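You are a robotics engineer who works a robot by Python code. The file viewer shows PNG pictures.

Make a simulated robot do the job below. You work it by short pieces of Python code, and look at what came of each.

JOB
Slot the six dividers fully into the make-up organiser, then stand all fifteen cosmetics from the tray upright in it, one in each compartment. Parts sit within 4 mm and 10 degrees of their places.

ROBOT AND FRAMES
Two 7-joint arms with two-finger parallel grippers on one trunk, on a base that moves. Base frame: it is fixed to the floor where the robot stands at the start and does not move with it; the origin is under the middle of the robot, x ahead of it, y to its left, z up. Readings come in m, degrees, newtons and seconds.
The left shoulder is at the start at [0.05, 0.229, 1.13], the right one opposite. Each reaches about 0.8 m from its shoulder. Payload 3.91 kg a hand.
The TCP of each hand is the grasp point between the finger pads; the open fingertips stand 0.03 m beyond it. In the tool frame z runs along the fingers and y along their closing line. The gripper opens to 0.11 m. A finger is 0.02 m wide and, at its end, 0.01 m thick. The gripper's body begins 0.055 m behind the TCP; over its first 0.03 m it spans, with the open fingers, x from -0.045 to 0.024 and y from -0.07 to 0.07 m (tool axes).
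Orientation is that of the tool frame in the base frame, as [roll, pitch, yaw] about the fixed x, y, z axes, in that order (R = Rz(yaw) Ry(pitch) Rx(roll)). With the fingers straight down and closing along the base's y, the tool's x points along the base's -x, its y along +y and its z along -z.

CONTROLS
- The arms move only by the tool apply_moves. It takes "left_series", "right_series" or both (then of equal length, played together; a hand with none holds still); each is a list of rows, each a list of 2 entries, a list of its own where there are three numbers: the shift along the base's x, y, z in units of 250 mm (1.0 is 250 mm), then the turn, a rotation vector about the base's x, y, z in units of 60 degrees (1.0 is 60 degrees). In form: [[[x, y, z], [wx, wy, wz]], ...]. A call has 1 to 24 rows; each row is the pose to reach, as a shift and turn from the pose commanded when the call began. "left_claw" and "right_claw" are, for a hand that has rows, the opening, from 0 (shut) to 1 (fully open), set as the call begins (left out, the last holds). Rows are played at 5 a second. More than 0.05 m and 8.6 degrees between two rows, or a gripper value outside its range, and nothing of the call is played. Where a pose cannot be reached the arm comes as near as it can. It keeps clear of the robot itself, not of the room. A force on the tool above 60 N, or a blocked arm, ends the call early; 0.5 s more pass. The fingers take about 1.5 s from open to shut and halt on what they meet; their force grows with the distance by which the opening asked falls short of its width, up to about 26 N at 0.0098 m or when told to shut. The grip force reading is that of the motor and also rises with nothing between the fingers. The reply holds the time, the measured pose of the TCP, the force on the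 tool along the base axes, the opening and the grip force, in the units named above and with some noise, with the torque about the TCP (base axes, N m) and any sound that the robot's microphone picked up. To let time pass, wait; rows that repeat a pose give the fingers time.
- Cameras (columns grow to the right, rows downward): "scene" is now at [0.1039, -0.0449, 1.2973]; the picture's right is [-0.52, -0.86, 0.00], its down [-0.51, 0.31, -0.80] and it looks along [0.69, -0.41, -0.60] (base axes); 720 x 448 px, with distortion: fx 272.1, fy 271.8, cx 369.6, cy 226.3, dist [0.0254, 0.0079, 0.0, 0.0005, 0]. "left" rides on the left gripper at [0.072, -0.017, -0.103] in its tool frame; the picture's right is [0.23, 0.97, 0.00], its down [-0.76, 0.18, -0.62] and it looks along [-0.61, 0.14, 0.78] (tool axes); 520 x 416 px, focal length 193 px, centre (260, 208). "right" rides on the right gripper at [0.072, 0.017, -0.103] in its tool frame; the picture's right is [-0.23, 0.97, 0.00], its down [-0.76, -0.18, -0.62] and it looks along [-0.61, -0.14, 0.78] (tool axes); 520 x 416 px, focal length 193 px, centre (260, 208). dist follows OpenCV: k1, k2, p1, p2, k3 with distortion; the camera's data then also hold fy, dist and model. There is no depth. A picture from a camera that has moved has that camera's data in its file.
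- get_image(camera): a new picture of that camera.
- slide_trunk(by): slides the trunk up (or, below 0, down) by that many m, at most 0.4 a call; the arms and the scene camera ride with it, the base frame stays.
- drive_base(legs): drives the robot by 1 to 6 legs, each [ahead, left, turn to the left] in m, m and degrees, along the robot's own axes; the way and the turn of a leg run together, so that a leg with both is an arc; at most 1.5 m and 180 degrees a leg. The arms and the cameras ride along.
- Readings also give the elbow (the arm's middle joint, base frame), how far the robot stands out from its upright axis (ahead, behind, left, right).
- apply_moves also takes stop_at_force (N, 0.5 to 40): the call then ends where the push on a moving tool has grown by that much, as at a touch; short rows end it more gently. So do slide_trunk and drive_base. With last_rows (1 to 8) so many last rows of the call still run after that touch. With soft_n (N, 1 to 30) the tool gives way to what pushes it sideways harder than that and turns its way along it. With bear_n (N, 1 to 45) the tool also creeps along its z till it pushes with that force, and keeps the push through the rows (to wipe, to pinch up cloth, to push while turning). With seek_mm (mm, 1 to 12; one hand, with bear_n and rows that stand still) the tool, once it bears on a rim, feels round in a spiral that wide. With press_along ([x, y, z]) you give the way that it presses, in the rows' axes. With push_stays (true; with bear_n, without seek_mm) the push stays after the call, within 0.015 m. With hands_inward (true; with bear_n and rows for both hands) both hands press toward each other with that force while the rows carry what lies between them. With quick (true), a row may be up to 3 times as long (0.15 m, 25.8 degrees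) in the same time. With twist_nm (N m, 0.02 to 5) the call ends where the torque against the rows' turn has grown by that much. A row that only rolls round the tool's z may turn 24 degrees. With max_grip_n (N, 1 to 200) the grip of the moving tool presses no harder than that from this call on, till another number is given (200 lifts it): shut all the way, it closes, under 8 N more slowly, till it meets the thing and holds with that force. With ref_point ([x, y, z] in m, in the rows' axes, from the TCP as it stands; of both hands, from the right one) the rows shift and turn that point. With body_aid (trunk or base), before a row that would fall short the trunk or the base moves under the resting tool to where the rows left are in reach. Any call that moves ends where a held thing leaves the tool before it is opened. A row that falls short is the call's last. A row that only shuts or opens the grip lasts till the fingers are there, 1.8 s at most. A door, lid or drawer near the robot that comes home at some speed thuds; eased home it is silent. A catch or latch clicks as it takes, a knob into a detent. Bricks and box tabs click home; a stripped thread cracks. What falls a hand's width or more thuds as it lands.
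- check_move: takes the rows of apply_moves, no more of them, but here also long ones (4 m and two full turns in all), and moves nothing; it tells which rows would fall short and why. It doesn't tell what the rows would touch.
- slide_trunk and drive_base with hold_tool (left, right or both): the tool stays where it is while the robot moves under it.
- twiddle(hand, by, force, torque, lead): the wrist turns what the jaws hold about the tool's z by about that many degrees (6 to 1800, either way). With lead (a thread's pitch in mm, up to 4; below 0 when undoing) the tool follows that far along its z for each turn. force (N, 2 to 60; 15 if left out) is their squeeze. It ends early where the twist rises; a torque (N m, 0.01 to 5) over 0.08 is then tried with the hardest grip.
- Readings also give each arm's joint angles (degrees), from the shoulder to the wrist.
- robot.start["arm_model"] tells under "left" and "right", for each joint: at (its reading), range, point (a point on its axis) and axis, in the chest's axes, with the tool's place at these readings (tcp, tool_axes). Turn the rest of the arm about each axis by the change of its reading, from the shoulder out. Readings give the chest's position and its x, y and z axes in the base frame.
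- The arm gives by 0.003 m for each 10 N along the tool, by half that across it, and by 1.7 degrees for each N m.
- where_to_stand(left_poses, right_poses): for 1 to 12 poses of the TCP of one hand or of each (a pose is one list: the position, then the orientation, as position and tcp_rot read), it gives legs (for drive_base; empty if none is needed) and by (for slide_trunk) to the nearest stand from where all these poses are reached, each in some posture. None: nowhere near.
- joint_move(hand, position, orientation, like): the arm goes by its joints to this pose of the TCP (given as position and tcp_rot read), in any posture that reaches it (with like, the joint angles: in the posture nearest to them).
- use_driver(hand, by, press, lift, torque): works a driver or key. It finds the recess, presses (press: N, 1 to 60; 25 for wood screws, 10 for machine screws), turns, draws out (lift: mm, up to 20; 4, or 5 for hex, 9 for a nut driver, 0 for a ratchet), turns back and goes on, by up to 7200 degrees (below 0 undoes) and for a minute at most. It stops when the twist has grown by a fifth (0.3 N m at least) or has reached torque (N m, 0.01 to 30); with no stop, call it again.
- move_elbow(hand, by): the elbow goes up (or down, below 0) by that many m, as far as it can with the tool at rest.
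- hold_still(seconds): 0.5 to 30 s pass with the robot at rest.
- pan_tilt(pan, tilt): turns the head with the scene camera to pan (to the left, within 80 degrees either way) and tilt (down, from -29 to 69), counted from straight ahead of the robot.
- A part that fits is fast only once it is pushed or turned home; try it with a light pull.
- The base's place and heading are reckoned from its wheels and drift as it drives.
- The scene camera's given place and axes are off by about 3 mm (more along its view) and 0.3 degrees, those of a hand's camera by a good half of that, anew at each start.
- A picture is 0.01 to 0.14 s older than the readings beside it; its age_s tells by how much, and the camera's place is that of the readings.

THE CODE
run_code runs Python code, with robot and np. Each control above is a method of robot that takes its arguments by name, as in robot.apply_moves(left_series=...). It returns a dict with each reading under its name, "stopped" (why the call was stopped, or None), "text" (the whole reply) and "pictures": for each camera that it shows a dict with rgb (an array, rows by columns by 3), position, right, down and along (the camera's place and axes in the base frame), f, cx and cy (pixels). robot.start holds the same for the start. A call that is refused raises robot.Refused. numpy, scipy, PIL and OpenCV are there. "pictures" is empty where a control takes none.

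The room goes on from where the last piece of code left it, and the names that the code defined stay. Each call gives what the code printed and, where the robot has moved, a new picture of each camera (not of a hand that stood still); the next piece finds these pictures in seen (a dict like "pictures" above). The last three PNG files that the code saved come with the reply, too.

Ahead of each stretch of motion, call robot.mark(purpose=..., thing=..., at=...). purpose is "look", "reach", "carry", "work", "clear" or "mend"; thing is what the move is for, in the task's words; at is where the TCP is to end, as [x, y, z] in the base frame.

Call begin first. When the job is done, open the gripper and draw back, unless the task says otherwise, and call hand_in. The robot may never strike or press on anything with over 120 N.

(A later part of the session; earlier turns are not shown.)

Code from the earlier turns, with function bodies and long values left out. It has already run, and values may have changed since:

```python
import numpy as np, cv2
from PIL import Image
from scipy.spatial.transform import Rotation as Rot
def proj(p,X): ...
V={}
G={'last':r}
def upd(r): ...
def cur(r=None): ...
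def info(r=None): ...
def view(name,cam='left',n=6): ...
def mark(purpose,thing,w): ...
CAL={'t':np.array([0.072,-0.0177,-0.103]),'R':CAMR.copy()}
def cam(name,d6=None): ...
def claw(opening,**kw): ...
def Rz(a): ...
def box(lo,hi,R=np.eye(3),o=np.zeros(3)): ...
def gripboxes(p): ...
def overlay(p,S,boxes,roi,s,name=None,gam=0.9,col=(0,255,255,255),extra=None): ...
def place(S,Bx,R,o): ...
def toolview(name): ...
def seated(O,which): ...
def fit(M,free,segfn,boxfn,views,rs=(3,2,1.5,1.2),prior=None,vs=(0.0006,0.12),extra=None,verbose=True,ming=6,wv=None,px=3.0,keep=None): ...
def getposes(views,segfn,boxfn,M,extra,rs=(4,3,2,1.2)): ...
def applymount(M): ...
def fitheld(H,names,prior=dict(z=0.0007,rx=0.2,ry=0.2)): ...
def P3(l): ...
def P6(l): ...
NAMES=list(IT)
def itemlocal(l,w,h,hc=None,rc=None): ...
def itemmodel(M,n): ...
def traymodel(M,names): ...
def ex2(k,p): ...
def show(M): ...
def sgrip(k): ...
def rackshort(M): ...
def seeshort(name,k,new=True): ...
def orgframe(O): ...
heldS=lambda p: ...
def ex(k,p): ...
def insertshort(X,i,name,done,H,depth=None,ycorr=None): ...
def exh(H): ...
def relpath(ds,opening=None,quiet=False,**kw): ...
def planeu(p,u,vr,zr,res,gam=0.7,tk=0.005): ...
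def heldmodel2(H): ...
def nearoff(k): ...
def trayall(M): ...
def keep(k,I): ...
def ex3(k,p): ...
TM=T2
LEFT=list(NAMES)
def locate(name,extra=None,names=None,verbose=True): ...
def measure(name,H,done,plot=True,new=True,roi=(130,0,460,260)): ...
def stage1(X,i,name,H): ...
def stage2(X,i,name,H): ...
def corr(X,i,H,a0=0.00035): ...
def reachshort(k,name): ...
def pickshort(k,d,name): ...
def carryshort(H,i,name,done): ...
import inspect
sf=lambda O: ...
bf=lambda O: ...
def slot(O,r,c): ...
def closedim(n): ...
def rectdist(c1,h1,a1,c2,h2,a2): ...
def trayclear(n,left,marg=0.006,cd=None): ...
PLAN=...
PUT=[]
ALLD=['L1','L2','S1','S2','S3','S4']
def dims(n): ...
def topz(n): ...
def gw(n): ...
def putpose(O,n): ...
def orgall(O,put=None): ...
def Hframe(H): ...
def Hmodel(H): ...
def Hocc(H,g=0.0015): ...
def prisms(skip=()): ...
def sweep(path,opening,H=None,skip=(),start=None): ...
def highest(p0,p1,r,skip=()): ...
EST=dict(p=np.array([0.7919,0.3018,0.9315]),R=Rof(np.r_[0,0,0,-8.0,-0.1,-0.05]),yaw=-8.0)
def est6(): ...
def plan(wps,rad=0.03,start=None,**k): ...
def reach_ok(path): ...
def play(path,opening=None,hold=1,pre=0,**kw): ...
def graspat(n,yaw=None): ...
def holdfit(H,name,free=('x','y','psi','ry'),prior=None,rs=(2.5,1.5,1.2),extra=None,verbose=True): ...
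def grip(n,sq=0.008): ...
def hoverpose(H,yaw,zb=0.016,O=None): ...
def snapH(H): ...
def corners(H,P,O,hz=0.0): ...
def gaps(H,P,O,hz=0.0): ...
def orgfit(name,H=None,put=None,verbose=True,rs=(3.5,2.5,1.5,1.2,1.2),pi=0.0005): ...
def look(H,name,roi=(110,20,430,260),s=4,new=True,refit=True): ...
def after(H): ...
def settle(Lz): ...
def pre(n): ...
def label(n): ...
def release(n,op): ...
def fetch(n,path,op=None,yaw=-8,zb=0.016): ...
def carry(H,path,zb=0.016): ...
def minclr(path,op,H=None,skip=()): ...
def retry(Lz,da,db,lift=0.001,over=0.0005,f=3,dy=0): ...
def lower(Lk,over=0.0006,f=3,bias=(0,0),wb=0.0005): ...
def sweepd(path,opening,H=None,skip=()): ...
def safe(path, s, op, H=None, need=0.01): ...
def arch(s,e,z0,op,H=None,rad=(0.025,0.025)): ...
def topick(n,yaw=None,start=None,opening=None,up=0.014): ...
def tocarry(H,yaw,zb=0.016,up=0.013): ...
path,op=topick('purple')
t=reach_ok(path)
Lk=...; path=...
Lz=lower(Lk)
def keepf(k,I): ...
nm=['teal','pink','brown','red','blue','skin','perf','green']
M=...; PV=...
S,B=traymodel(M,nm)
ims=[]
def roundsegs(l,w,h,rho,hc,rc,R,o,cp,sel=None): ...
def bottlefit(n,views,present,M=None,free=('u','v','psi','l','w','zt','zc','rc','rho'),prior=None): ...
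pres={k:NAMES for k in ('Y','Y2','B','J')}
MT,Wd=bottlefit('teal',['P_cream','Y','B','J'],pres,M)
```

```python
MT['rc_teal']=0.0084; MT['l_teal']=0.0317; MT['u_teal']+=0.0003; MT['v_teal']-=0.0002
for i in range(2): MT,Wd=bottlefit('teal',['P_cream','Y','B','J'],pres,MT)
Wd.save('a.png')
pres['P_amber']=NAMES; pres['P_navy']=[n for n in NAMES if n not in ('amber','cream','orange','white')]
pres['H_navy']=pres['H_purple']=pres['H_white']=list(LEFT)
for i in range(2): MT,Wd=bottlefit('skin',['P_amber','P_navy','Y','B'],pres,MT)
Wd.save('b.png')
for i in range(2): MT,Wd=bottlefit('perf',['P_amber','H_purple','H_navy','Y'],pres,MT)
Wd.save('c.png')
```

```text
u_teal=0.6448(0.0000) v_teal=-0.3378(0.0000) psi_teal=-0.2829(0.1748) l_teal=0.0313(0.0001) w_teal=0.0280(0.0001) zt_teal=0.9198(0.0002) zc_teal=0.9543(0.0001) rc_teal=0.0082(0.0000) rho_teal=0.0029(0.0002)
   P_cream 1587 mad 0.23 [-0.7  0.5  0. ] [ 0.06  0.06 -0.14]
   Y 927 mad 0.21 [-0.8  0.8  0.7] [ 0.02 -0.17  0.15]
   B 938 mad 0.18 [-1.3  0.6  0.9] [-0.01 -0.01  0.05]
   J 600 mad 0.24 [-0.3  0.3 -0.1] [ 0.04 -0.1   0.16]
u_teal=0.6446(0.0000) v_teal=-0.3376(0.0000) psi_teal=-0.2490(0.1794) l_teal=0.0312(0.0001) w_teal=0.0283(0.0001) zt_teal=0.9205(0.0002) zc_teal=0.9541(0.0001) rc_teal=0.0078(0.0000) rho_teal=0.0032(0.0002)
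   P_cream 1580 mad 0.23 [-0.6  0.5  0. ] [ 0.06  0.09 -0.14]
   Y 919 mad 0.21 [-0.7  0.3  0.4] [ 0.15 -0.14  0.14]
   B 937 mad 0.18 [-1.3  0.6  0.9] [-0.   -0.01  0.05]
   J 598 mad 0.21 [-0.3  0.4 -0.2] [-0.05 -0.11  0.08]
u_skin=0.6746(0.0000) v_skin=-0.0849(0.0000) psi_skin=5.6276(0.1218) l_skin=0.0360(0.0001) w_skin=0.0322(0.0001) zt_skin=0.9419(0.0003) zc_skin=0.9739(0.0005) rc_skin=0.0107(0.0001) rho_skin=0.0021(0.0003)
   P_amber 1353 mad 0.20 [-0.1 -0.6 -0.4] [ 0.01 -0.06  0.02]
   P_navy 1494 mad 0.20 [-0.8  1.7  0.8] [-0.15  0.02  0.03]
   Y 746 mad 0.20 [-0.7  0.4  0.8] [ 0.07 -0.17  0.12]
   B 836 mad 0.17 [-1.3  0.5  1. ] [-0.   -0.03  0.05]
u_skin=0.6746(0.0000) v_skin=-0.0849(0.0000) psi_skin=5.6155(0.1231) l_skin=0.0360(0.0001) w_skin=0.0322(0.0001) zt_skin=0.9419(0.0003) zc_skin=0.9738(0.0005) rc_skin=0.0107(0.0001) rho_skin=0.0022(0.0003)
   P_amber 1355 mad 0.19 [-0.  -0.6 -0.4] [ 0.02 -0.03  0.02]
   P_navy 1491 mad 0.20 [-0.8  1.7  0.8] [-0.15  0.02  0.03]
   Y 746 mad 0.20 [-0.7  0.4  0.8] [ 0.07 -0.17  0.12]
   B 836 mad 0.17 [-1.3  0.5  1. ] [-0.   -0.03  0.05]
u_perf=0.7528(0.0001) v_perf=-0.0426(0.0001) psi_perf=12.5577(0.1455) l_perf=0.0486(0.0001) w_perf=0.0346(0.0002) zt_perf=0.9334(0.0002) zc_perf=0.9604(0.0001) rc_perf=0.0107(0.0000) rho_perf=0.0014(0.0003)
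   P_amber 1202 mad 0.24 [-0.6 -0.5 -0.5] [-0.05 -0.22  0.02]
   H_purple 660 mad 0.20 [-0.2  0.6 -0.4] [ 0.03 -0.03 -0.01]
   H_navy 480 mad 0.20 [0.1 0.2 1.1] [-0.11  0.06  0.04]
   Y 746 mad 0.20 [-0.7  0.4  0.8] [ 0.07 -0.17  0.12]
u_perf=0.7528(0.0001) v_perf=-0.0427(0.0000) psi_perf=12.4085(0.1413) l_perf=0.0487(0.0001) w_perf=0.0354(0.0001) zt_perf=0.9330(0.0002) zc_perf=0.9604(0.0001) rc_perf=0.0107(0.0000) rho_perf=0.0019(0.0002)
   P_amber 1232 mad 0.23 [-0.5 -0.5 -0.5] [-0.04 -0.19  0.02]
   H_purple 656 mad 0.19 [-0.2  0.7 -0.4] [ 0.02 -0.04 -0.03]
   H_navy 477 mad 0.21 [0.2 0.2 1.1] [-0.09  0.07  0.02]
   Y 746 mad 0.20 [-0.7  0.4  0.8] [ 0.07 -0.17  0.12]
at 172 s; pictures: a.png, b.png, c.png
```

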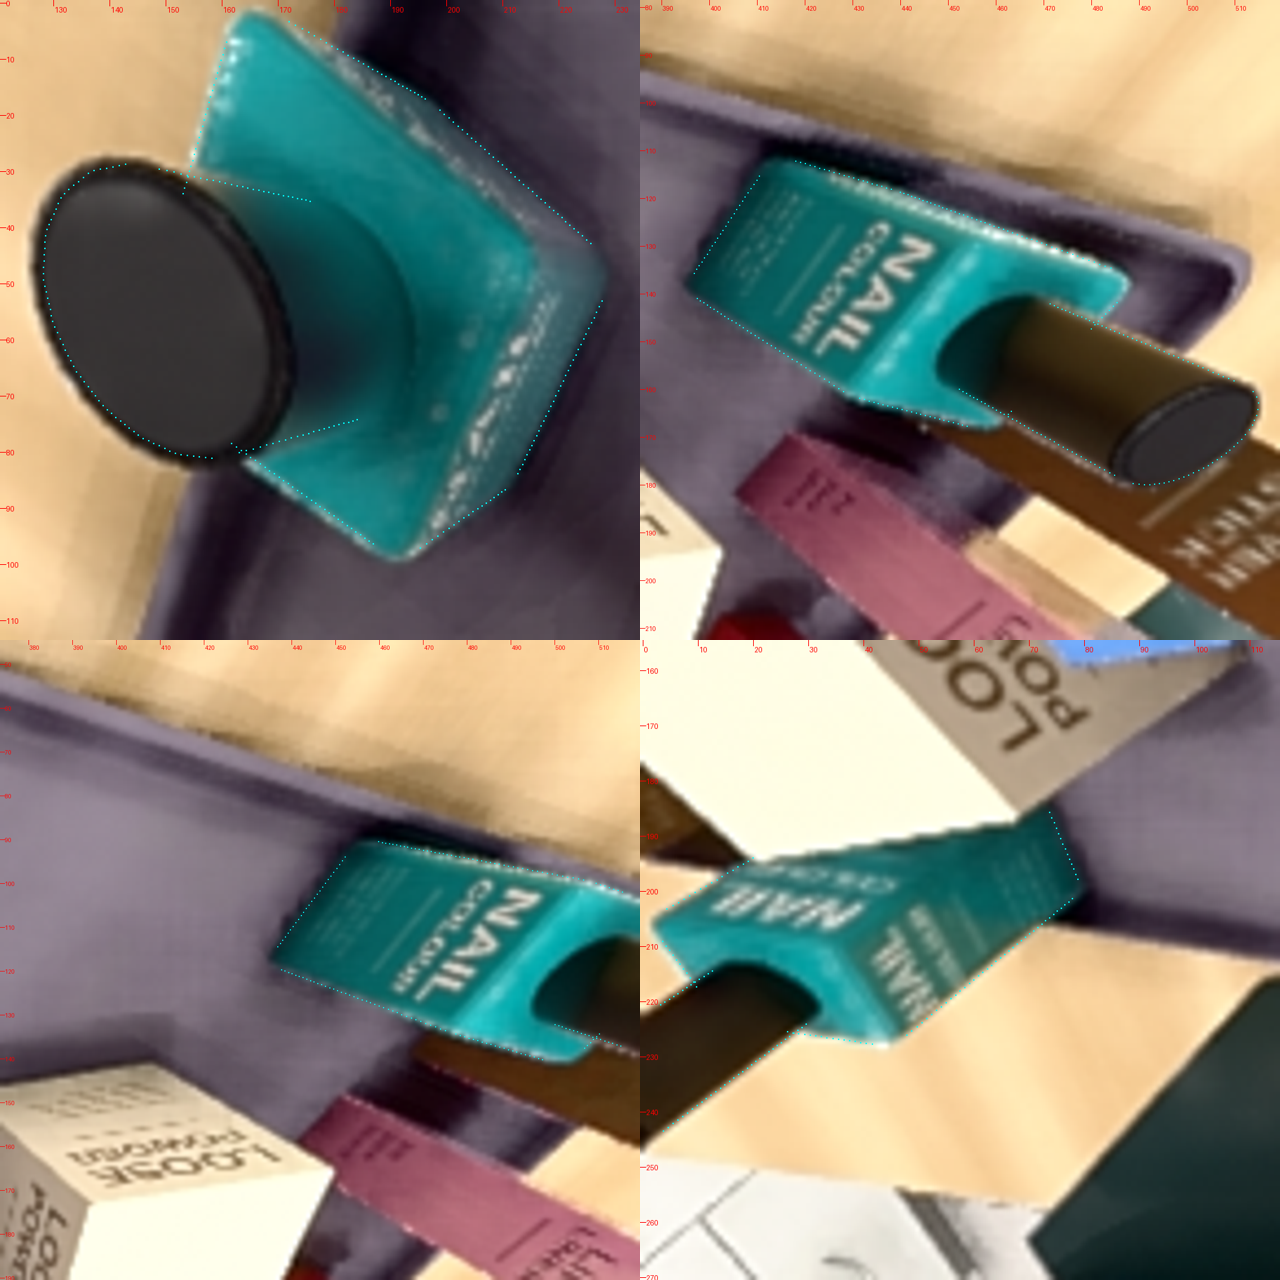

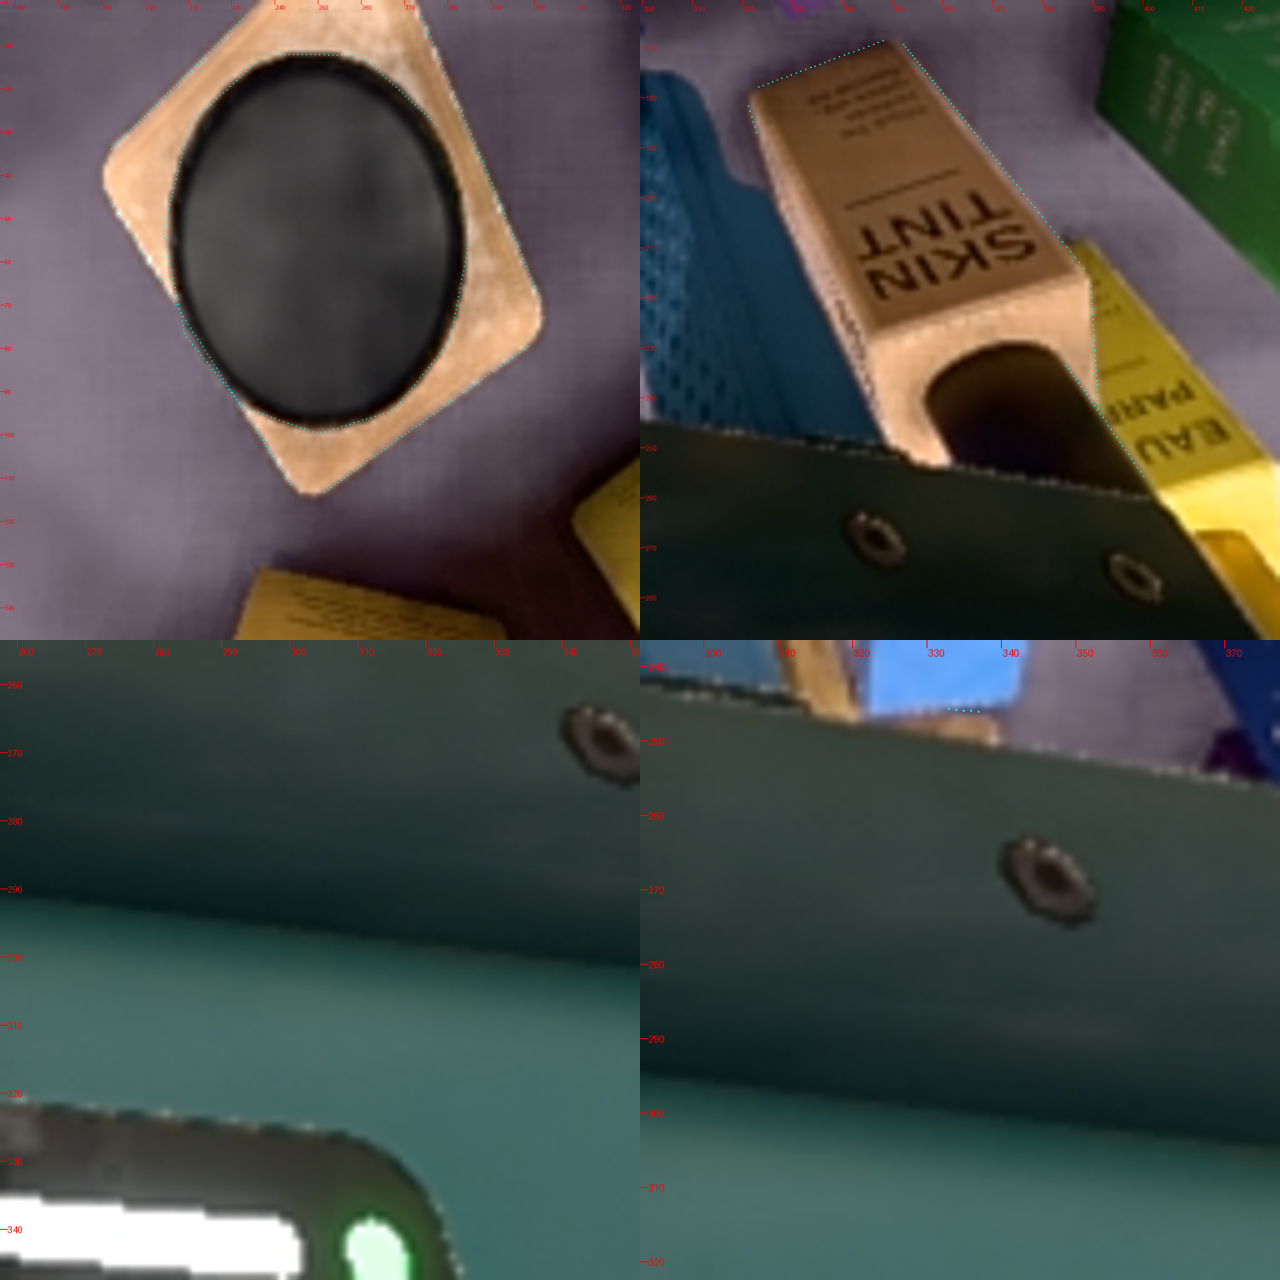

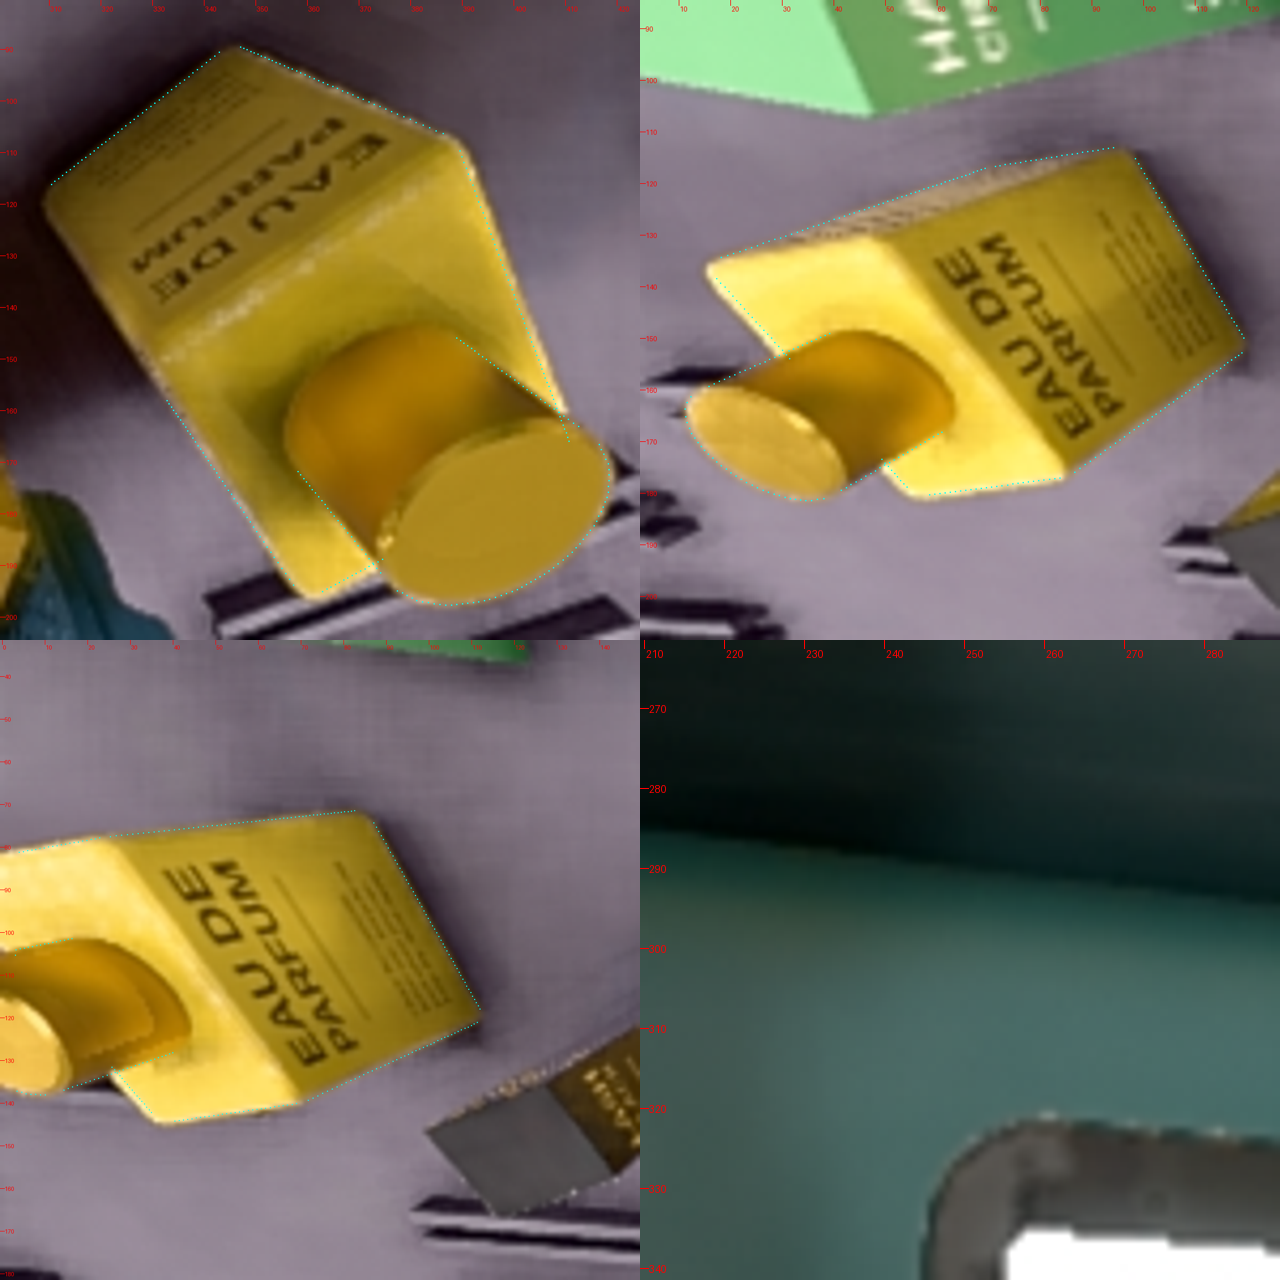

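```python
TM.update(u_teal=0.6448,v_teal=-0.3378,psi_teal=-0.3,l_teal=0.0316,w_teal=0.0278,zt_teal=0.9198,zc_teal=0.9544,rc_teal=0.0083,
 u_skin=0.6746,v_skin=-0.0849,psi_skin=5.6,l_skin=0.0355,w_skin=0.0318,zt_skin=0.9415,zc_skin=0.9732,rc_skin=0.0106,
 u_perf=0.7528,v_perf=-0.0427,psi_perf=12.4,l_perf=0.0487,w_perf=0.0354,zt_perf=0.9330,zc_perf=0.9604,rc_perf=0.0106)
isb=lambda n:'zc_'+n in TM
def traymodel(M,names):
    o=[itemmodel(M,n) for n in names]; return np.concatenate([np.zeros((0,2,3))]+[x[0] for x,n in zip(o,names) if not isb(n)]),[b for x in o for b in x[1]]
def orgall(O,put=None):
    S,B=seated(O,ALLD); SS=[S]
    for n in (PUT if put is None else put):
        s,b=place(*itemlocal(*dims(n)),*putpose(O,n)); B=B+b
        if not isb(n): SS.append(s)
    return np.concatenate(SS),B
def Hround(H):
    l,w,h,hc,rc=dims(H['n']); return roundsegs(l,w,h,0.0021,hc,rc,*Hframe(H),CAL['t'])
def Hmodel(H):
    S,B=place(*itemlocal(*dims(H['n'])),*Hframe(H))
    if isb(H['n']): S,_,ok=Hround(H); S=S[ok]
    return S,B
def holdfit(H,name,free=('x','y','psi','ry'),prior=None,rs=(2.5,1.5,1.2),extra=None,verbose=True):
    pr=dict(x=0.001,y=0.0005,z=0.0005,psi=(1.0 if PLAN[H['n']][5] else 0.2),ry=0.3,rx=0.2); pr.update(prior or {})
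    ex=lambda k,p:gripboxes(p)+(extra or []); md=Hround if isb(H['n']) else Hmodel; keep=None
    if isb(H['n']): ok=Hround(H)[2]; keep=lambda k,I:ok[I]
    H2,PT=fit(H,list(free),lambda H:md(H)[0],lambda H:md(H)[1],[toolview(name)],vs=(1e-6,1e-4),prior=pr,rs=rs,px=1.5,extra=ex,verbose=verbose,ming=5,keep=keep)
    return H2,PT['T_'+name]
def Hshow(H,pt,file='a.png'):
    S,B=Hmodel(H); overlay(pt,S,(Hround(H)[1] if isb(H['n']) else B)+gripboxes(pt),(190,90,330,240),7,file)
def Hprint(H):
    R,o=Hframe(H); print('in hand: bottom',(o*1000).round(2),'top',((o+R[:,2]*topz(H['n']))*1000).round(2),'x-axis',np.degrees(np.arctan2(R[1,0],R[0,0])).round(2))
def loc(nm):
    try: return locate(nm,extra=Hocc(None))
    except Exception as e: print('no landmarks',e); return cam(nm)
def grip(n,sq=0.010):
    claw(max(gw(n)-sq,0)); nm='G_'+n; view(nm); M=dict(TM)
    if isb(n): P=loc(nm)
    else:
        l,w=dims(n)[:2]; M['l_'+n]=l; M['w_'+n]=w
        M,PV=fit(M,['u_'+n,'v_'+n,'psi_'+n],lambda M:traymodel(M,LEFT)[0],lambda M:traymodel(M,LEFT)[1],[nm],extra=Hocc(None),rs=(4,3,2,1.5,1.2),prior={'u_'+n:0.002,'v_'+n:0.002,'psi_'+n:1.5},vs=(0.001,0.1),ming=8); P=PV[nm]
    R0=P['R'].T@Rz(M['psi_'+n]); o0=P['R'].T@(np.array([M['u_'+n],M['v_'+n],TM['zf']])-P['tcp'])
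    H=dict(n=n,R0=R0,o0=o0,x=0.,y=0.,z=0.,rx=0.,ry=0.,psi=0.)
    if isb(n): H['o0'][1]=-0.0003
    H,pt=holdfit(H,nm,free=('x','y','psi','ry','rx'),rs=(3,2,1.5,1.2)); Hprint(H); print('tcp',P['tcp'],'est',EST['p'])
    EST['p']=0.5*(EST['p']+P['tcp']); LEFT.remove(n); Hshow(H,pt,'b.png')
    return H
def pre(n):
    nm='P_'+n; view(nm); P=loc(nm); g=graspat(n); print('tcp-aim',((P['tcp']-g[:3])*1000).round(1)); return P
def rise(n,op,clear=0.010):
    # let go and lift the fingertips just over everything near
    s=est6(); e=s.copy(); e[2]=max(highest(s,s,op/2+0.02)+0.03+clear,s[2]+0.02); path=plan([e],ease=False,step=0.025); cl=sweep(path,op,start=s); print(cl); assert cl[0][2]>1.0
    mark('clear',label(n),e); play(path,opening=op,pre=2,hold=0)
settle(Lz)
s=est6(); s[2]=0.996; path,op=topick('teal',yaw=-90.3,start=s); t=reach_ok(path); print(t)
if 'every row' in t:
    rise('purple',0.051)
    path,op=topick('teal',yaw=-90.3); H,path=fetch('teal',path,op,yaw=-98,zb=0.016)
```

```text
z 1.017 15 rows [('fing', 'tealcap', 6.0), ('fing2', 'tealcap', 6.0), ('fing', 'teal', 6.6), ('fing', 'purple', 10.1), ('fing2', 'brown', 13.8), ('fing', 'skincap', 14.0)]  []
every row is in reach
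[('fing', 'purple', 3.6), ('fing2', 'purple', 3.7), ('fing', 'org', 6.2), ('fing', 'navy', 6.7), ('fing2', 'navy', 12.4)]
read-aim [-0.2  0.5 -1. ]
t 173.9 pos [0.7303 0.1622 0.9949] yaw -8.20 tilt [ 0.08 -0.11] F [-0.4 -0.2  0.1] T [ 0.01  0.   -0.01] open 0.0509 gf 0.1 
  q [74.4, 122.8, -76.8, 107.3, 97.9, -87.5, 28.0] chest z 1.1508 stopped None
  EXTRA ["left joints allow a turn about the tool's z of: [200.0, -140.0]"]
z 1.017 15 rows [('fing', 'tealcap', 6.0), ('fing2', 'tealcap', 6.0), ('fing', 'teal', 6.6), ('fing', 'purple', 10.0), ('fing2', 'brown', 13.8), ('fing', 'skincap', 14.0)]  []
read-aim [-0.6  0.3 -0.3]
t 177.3 pos [ 0.6442 -0.3375  0.9561] yaw -90.00 tilt [0.  0.3] F [-1.   0.1  0. ] T [ 0.    0.   -0.02] open 0.0285 gf 0.1 
  q [77.2, 38.8, -72.2, 85.8, 79.4, -98.8, 5.4] chest z 1.1536 stopped None
  EXTRA ["left joints allow a turn about the tool's z of: [170.0, -170.0]"]
zf=0.8652(0.0000)
   P_teal 286 mad 0.15 [ 0.3  0.1 -0.2] [-0.01 -0.07 -0.14]
tcp-aim [-0.4  0.4 -0.4]
t 178.1 pos [ 0.6443 -0.3373  0.9562] yaw -90.00 tilt [0.  0.3] F [-0.2 -0.5  0.6] T [0.01 0.02 0.02] open 0.0158 gf 22.5 
  q [77.2, 38.9, -72.2, 85.8, 79.4, -98.8, 5.4] chest z 1.1536 stopped None
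  EXTRA ["left joints allow a turn about the tool's z of: [170.0, -170.0]"]
zf=0.8652(0.0000)
   G_teal 283 mad 0.18 [ 0.2  0.2 -0.3] [-0.05 -0.09 -0.13]
x=0.0006(0.0001) y=-0.0001(0.0001) psi=-0.4834(0.6534) ry=-0.1728(0.1388) rx=0.0274(0.1657)
   T_G_teal 58 mad 0.17 [-0.  0. -0.] [-0. -0.  0.]
in hand: bottom [-0.12 -0.45 90.85] top [ 0.07 -0.73  1.63] x-axis 89.69
tcp [ 0.6445 -0.3372  0.956 ] est [ 0.6448 -0.3378  0.9564]
teal hover [  0.823    0.1908   1.0199 -98.4127   0.0514   0.056 ]
z 1.104 19 rows [('item', 'amber', 5.7), ('item', 'org', 5.9), ('item', 'white', 6.0), ('item', 'navy', 8.6), ('item', 'cream', 9.7), ('fing', 'white', 17.2)]  []
left hand would fall short: row 12, 13, 14, 15, 16, 17, 18, 19 (row 12: joint 6 at its end (1 is at the shoulder); short by 0.026 m and 0.0 degrees; another posture of the arm reaches the last pose; with body_aid the robot looks for a place from which the rows are in reach)
at 178 s; pictures: scene, left, b.png
```

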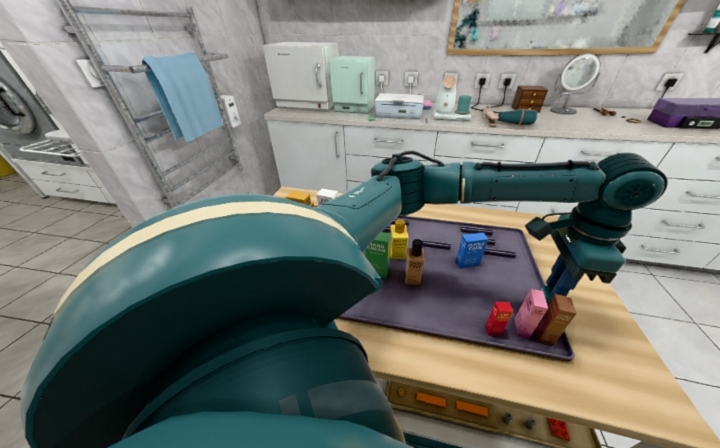

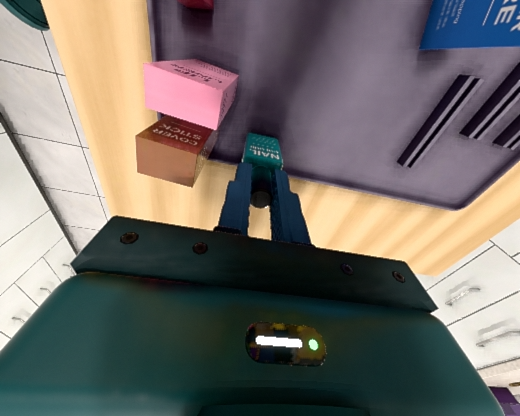

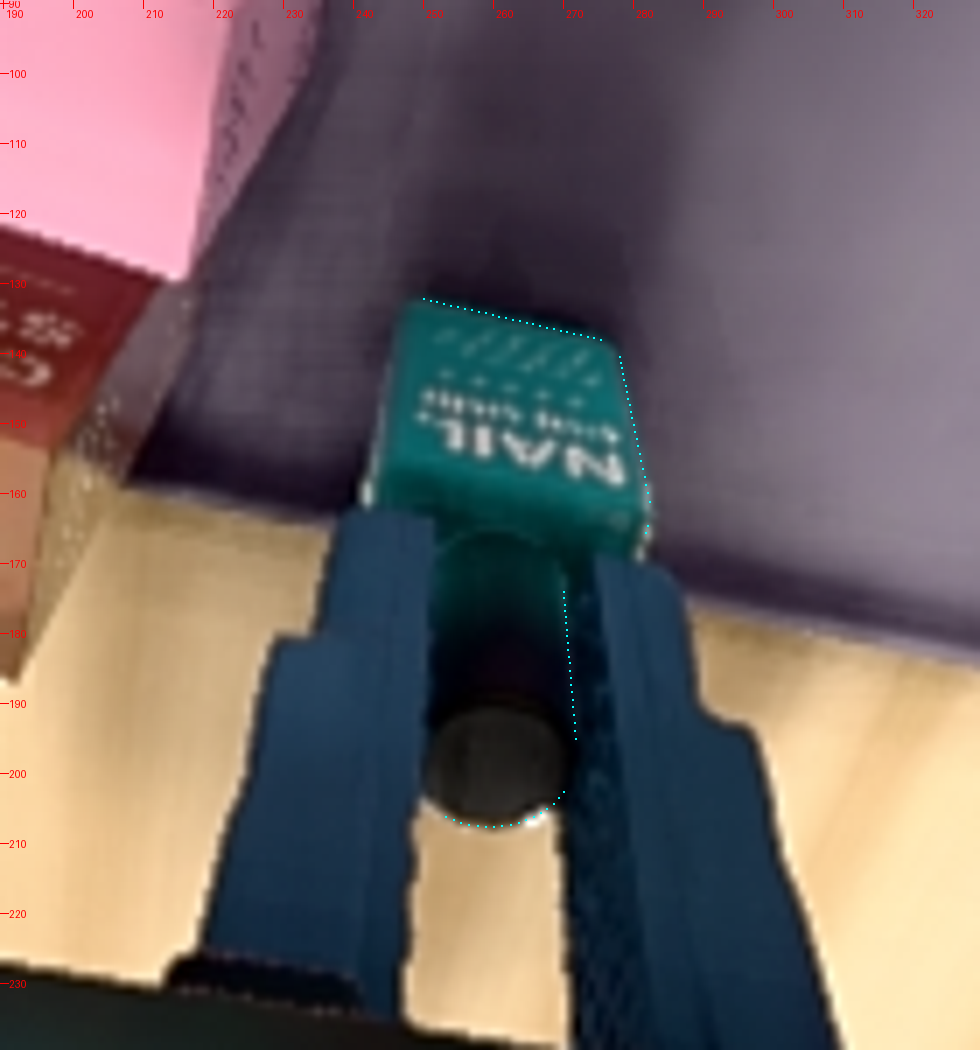

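```python
for up in (0.04,0.06,0.08):
    s=est6(); s[2]+=up; h=hoverpose(H,-98); p2=plan([np.r_[s[:2],1.104,s[3:]],np.r_[h[:2],1.104,h[3:]],h,h-[0,0,0.05,0,0,0]],rad=[0.025,0.02,0.01],start=s); p2[:,2]-=up
    print(up,len(p2),reach_ok(p2))
```

```text
0.04 19 every row is in reach
0.06 19 every row is in reach
0.08 18 every row is in reach
at 178 s; pictures: scene
```

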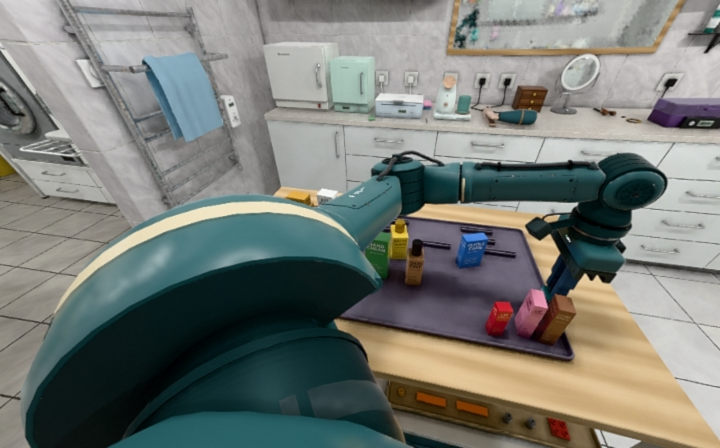

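```python
h=hoverpose(H,-98,0.022); mark('carry',label('teal'),h-[0,0,0.0565,0,0,0])
p0=cur()[0]; r=upd(robot.slide_trunk(by=0.07)); info(); print(cur()[0]-p0); EST['p']=EST['p']+[0,0,0.07]
view('U_teal'); P=loc('U_teal'); print(P['tcp'],EST['p']); EST['p']=0.5*(EST['p']+P['tcp'])
def gripboxes(p):
    o=p['open']/2; R=p['R']; t=p['tcp']; B=[]
    for s in (1,-1):
        B.append(box([-0.0105,s*(o-0.0005),0.0],[0.0105,s*(o+0.0105),0.0305],R,t))
        B.append(box([-0.012,s*(o-0.0005),-0.07],[0.012,s*(o+0.0165),0.005],R,t))
    return B
H2,pt=holdfit(H,'U_teal',free=('x','y','psi','ry','rx')); Hprint(H2); Hshow(H2,pt,'b.png')
H3,pt=holdfit(H,'G_teal',free=('x','y','psi','ry','rx')); Hprint(H3)
path=tocarry(H2,-98,0.022)
```

```text
t 179.5 pos [ 0.6441 -0.3388  1.0256] yaw -90.00 tilt [0.1 0.3] F [-0.1 -0.6  0.1] T [ 0.03  0.01 -0.01] open 0.0158 gf 21.8 
  q [77.1, 38.8, -72.0, 85.7, 79.3, -98.9, 5.4] chest z 1.2232 stopped None
[-0.0002 -0.0015  0.0694]
zf=0.8652(0.0000)
   U_teal 242 mad 0.15 [ 0.5  1.2 -0.6] [ 0.02 -0.07  0.01]
[ 0.6447 -0.3375  1.025 ] [ 0.6447 -0.3375  1.0262]
x=0.0006(0.0001) y=-0.0003(0.0001) psi=-0.5003(0.6753) ry=-0.2755(0.1395) rx=-0.0444(0.1603)
   T_U_teal 63 mad 0.19 [ 0.  0. -0.] [ 0.  0. -0.]
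in hand: bottom [-0.28 -0.5  90.85] top [ 0.07 -0.89  1.63] x-axis 89.67
x=0.0007(0.0001) y=-0.0001(0.0001) psi=-0.8403(0.6418) ry=-0.2434(0.1359) rx=0.0848(0.1619)
   T_G_teal 65 mad 0.24 [-0. -0. -0.] [-0.  0.  0.]
in hand: bottom [-0.13 -0.49 90.85] top [ 0.16 -0.68  1.63] x-axis 89.33
teal hover [  0.8231   0.1909   1.0259 -98.4302   0.0905   0.0759]
z 1.089 17 rows [('item', 'amber', 5.7), ('item', 'white', 6.0), ('item', 'navy', 8.6), ('item', 'cream', 9.7), ('item', 'org', 11.9), ('item', 'brown', 26.0)]  []
every row is in reach
at 180 s; pictures: scene, right, left, b.png
```

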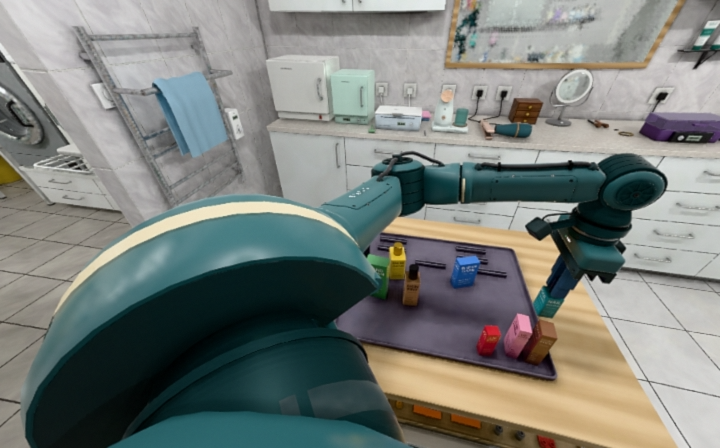

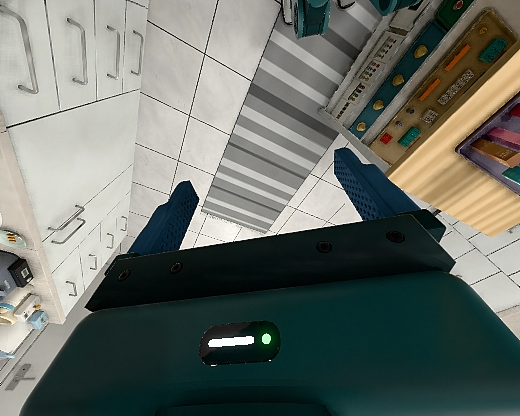

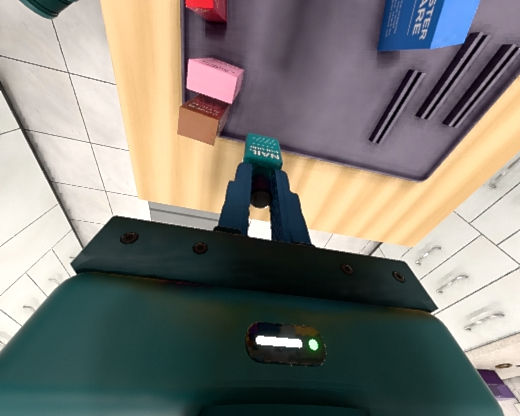

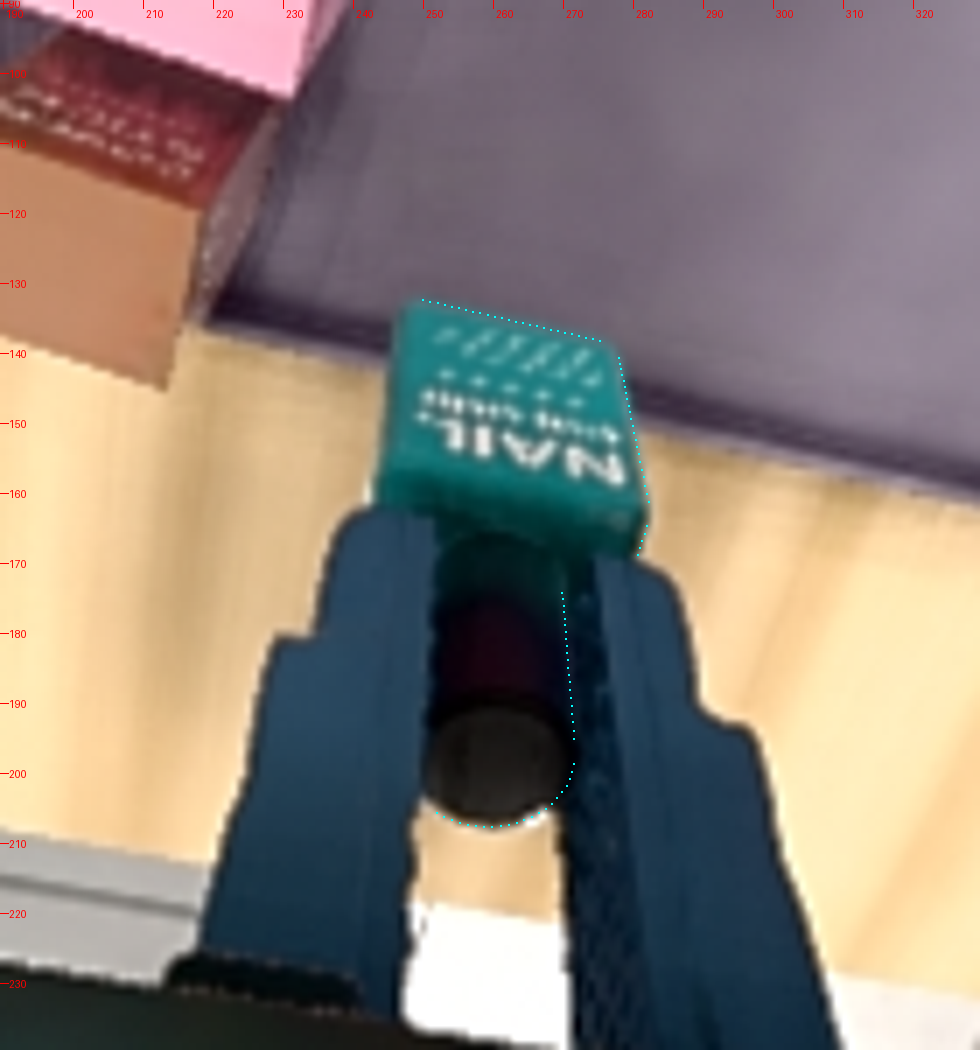

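```python
exec(inspect.getsource(roundsegs).replace('best[0]>0.02','best[0]>-0.02'))
def snapcap(H):
    R,o=Hframe(H); ax=R[:,2]; t=np.array([ax[0],0,ax[2]]); t/=np.linalg.norm(t); Q=Rot.from_rotvec(np.cross(ax,t)).as_matrix()
    return dict(H,R0=Q@R,o0=np.array([o[0],-0.0003,o[2]]),x=0.,y=0.,z=0.,rx=0.,ry=0.,psi=0.)
H=snapcap(H2); H,pt=holdfit(H,'U_teal',free=('x','y','psi','ry')); Hprint(H); Hshow(H,pt,'b.png')
path=tocarry(H,-98,0.022)
if G['ok']: Lk=carry(H,path,0.022); print(Lk['da'],Lk['db']); Hprint(Lk['H'])
```

```text
x=0.0001(0.0001) y=0.0000(0.0001) psi=-0.9031(0.5219) ry=-0.0506(0.1394)
   T_U_teal 95 mad 0.22 [-0. -0. -0.] [ 0. -0.  0.]
in hand: bottom [-0.29 -0.27 90.85] top [ 0.14 -0.27  1.63] x-axis 88.77
teal hover [  0.8227   0.1909   1.0259 -99.3323   0.095   -0.0141]
z 1.089 17 rows [('item', 'amber', 5.7), ('item', 'white', 6.0), ('item', 'navy', 8.6), ('item', 'cream', 9.7), ('item', 'org', 11.9), ('item', 'brown', 26.1)]  []
every row is in reach
read-aim [ 1.1 -1.5  1. ]
t 183.5 pos [0.8238 0.1894 1.0269] yaw -99.20 tilt [0.41 0.03] F [ 1.2 -0.6 -0.1] T [-0.   -0.02  0.02] open 0.0158 gf 22.0 
  q [75.5, 108.8, -83.5, 81.2, 95.4, -83.8, -75.8] chest z 1.2249 stopped None
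  EXTRA ["left joints allow a turn about the tool's z of: [90.0, -250.0]"]
org daL1=0.20 daL2=-0.63 dbS1=-0.02 dbS2=-0.01 dbS3=-0.93 dbS4=-0.05 | amber -1.2,-0.0 cream -0.7,0.3 orange 0.8,0.1 white -0.6,0.4 navy 0.2,0.8 purple 0.4,0.3 
  located-read [-1.4  0.7 -1.4] [-0.21 -0.09  0.08]
x=0.0000(0.0001) y=-0.0001(0.0001) psi=-0.9060(0.3619) ry=-0.2089(0.1146) rx=0.2144(0.1092)
   T_H_teal 95 mad 0.16 [0. 0. 0.] [-0.  0. -0.]
gaps a-,a+,b-,b+ bottom [0.48 1.56 0.26 1.81]  at 44mm [0.6  1.44 0.53 1.53] bottom z 21.5 yaw err -0.24
0.0004947884245181001 0.0006665043050137292
in hand: bottom [-0.54 -0.69 90.85] top [ 0.14 -0.36  1.63] x-axis 88.77
at 184 s; pictures: scene, left, b.png, a.png
```

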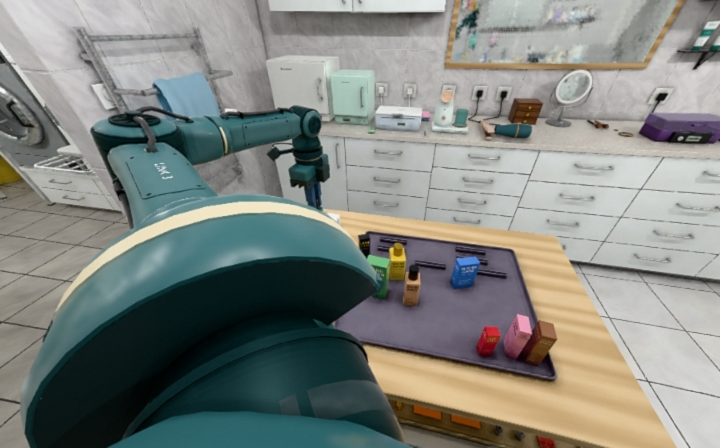

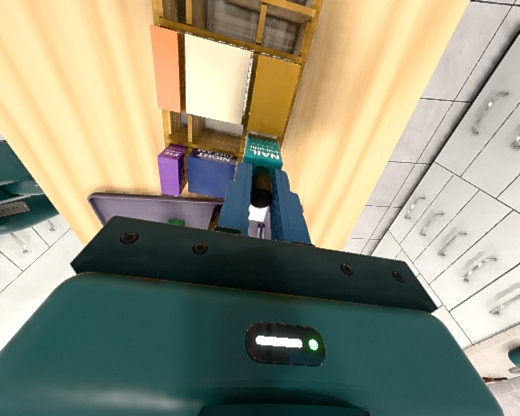

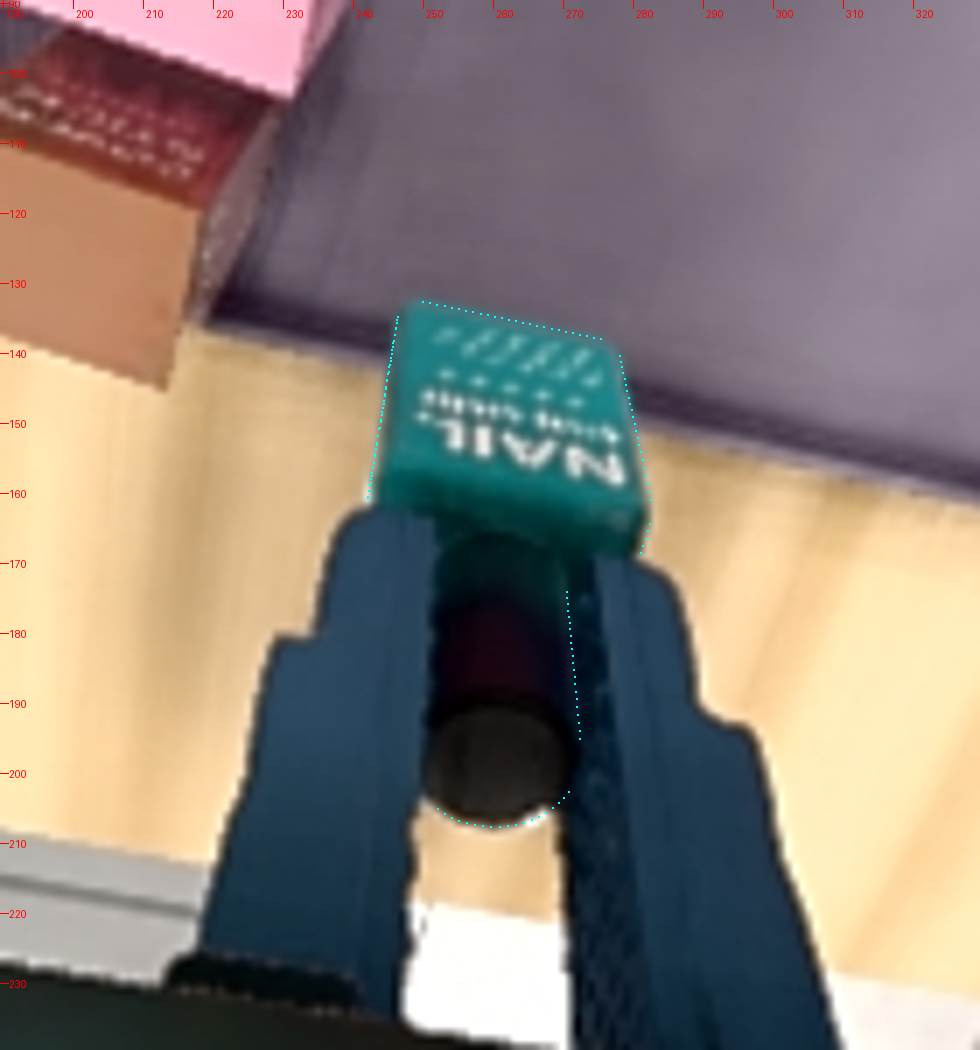

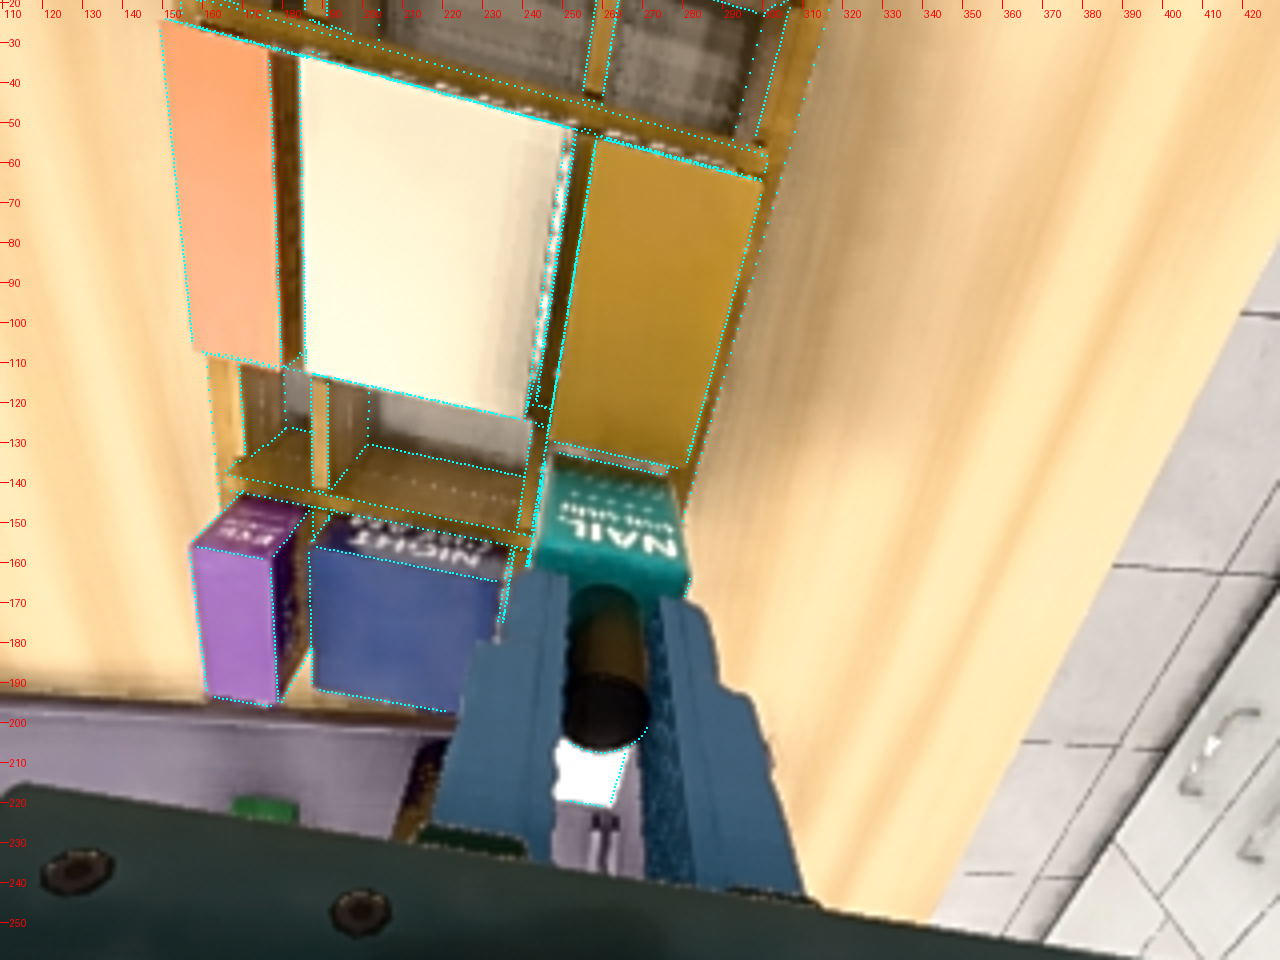

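```python
Lz=lower(Lk,bias=(-0.0002,-0.00015))
```

```text
t 186.4 pos [0.8236 0.1903 0.9697] yaw -99.60 tilt [0.31 0.05] F [ 0.9 -0.8 -0.2] T [ 0.02 -0.04  0.01] open 0.0158 gf 22.0 
  q [73.3, 106.6, -92.2, 79.6, 97.9, -73.2, -77.1] chest z 1.2249 stopped None
  EXTRA ["left joints allow a turn about the tool's z of: [90.0, -250.0]"]
org daL1=0.30 daL2=-0.40 dbS1=-0.32 dbS2=0.34 dbS3=-0.22 dbS4=-0.27 | amber -0.9,-0.4 cream -0.7,-0.1 orange 0.9,-0.4 white -0.9,0.8 navy 0.0,0.1 purple 0.7,0.2 
  located-read [-0.4  0.2 -0.8] [ 0.11  0.04 -0.  ]
x=0.0002(0.0002) y=-0.0002(0.0001) psi=-0.9536(0.4815) ry=-0.2205(0.1985) rx=0.1894(0.1787)
   T_Z_teal 37 mad 0.29 [-0.  0. -0.] [-0. -0. -0.]
gaps a-,a+,b-,b+ bottom [0.72 1.1  1.41 1.31]  at 44mm [0.96 0.86 1.53 1.18] bottom z -35.1 yaw err 0.22
at 186 s; pictures: scene, left, a.png
```

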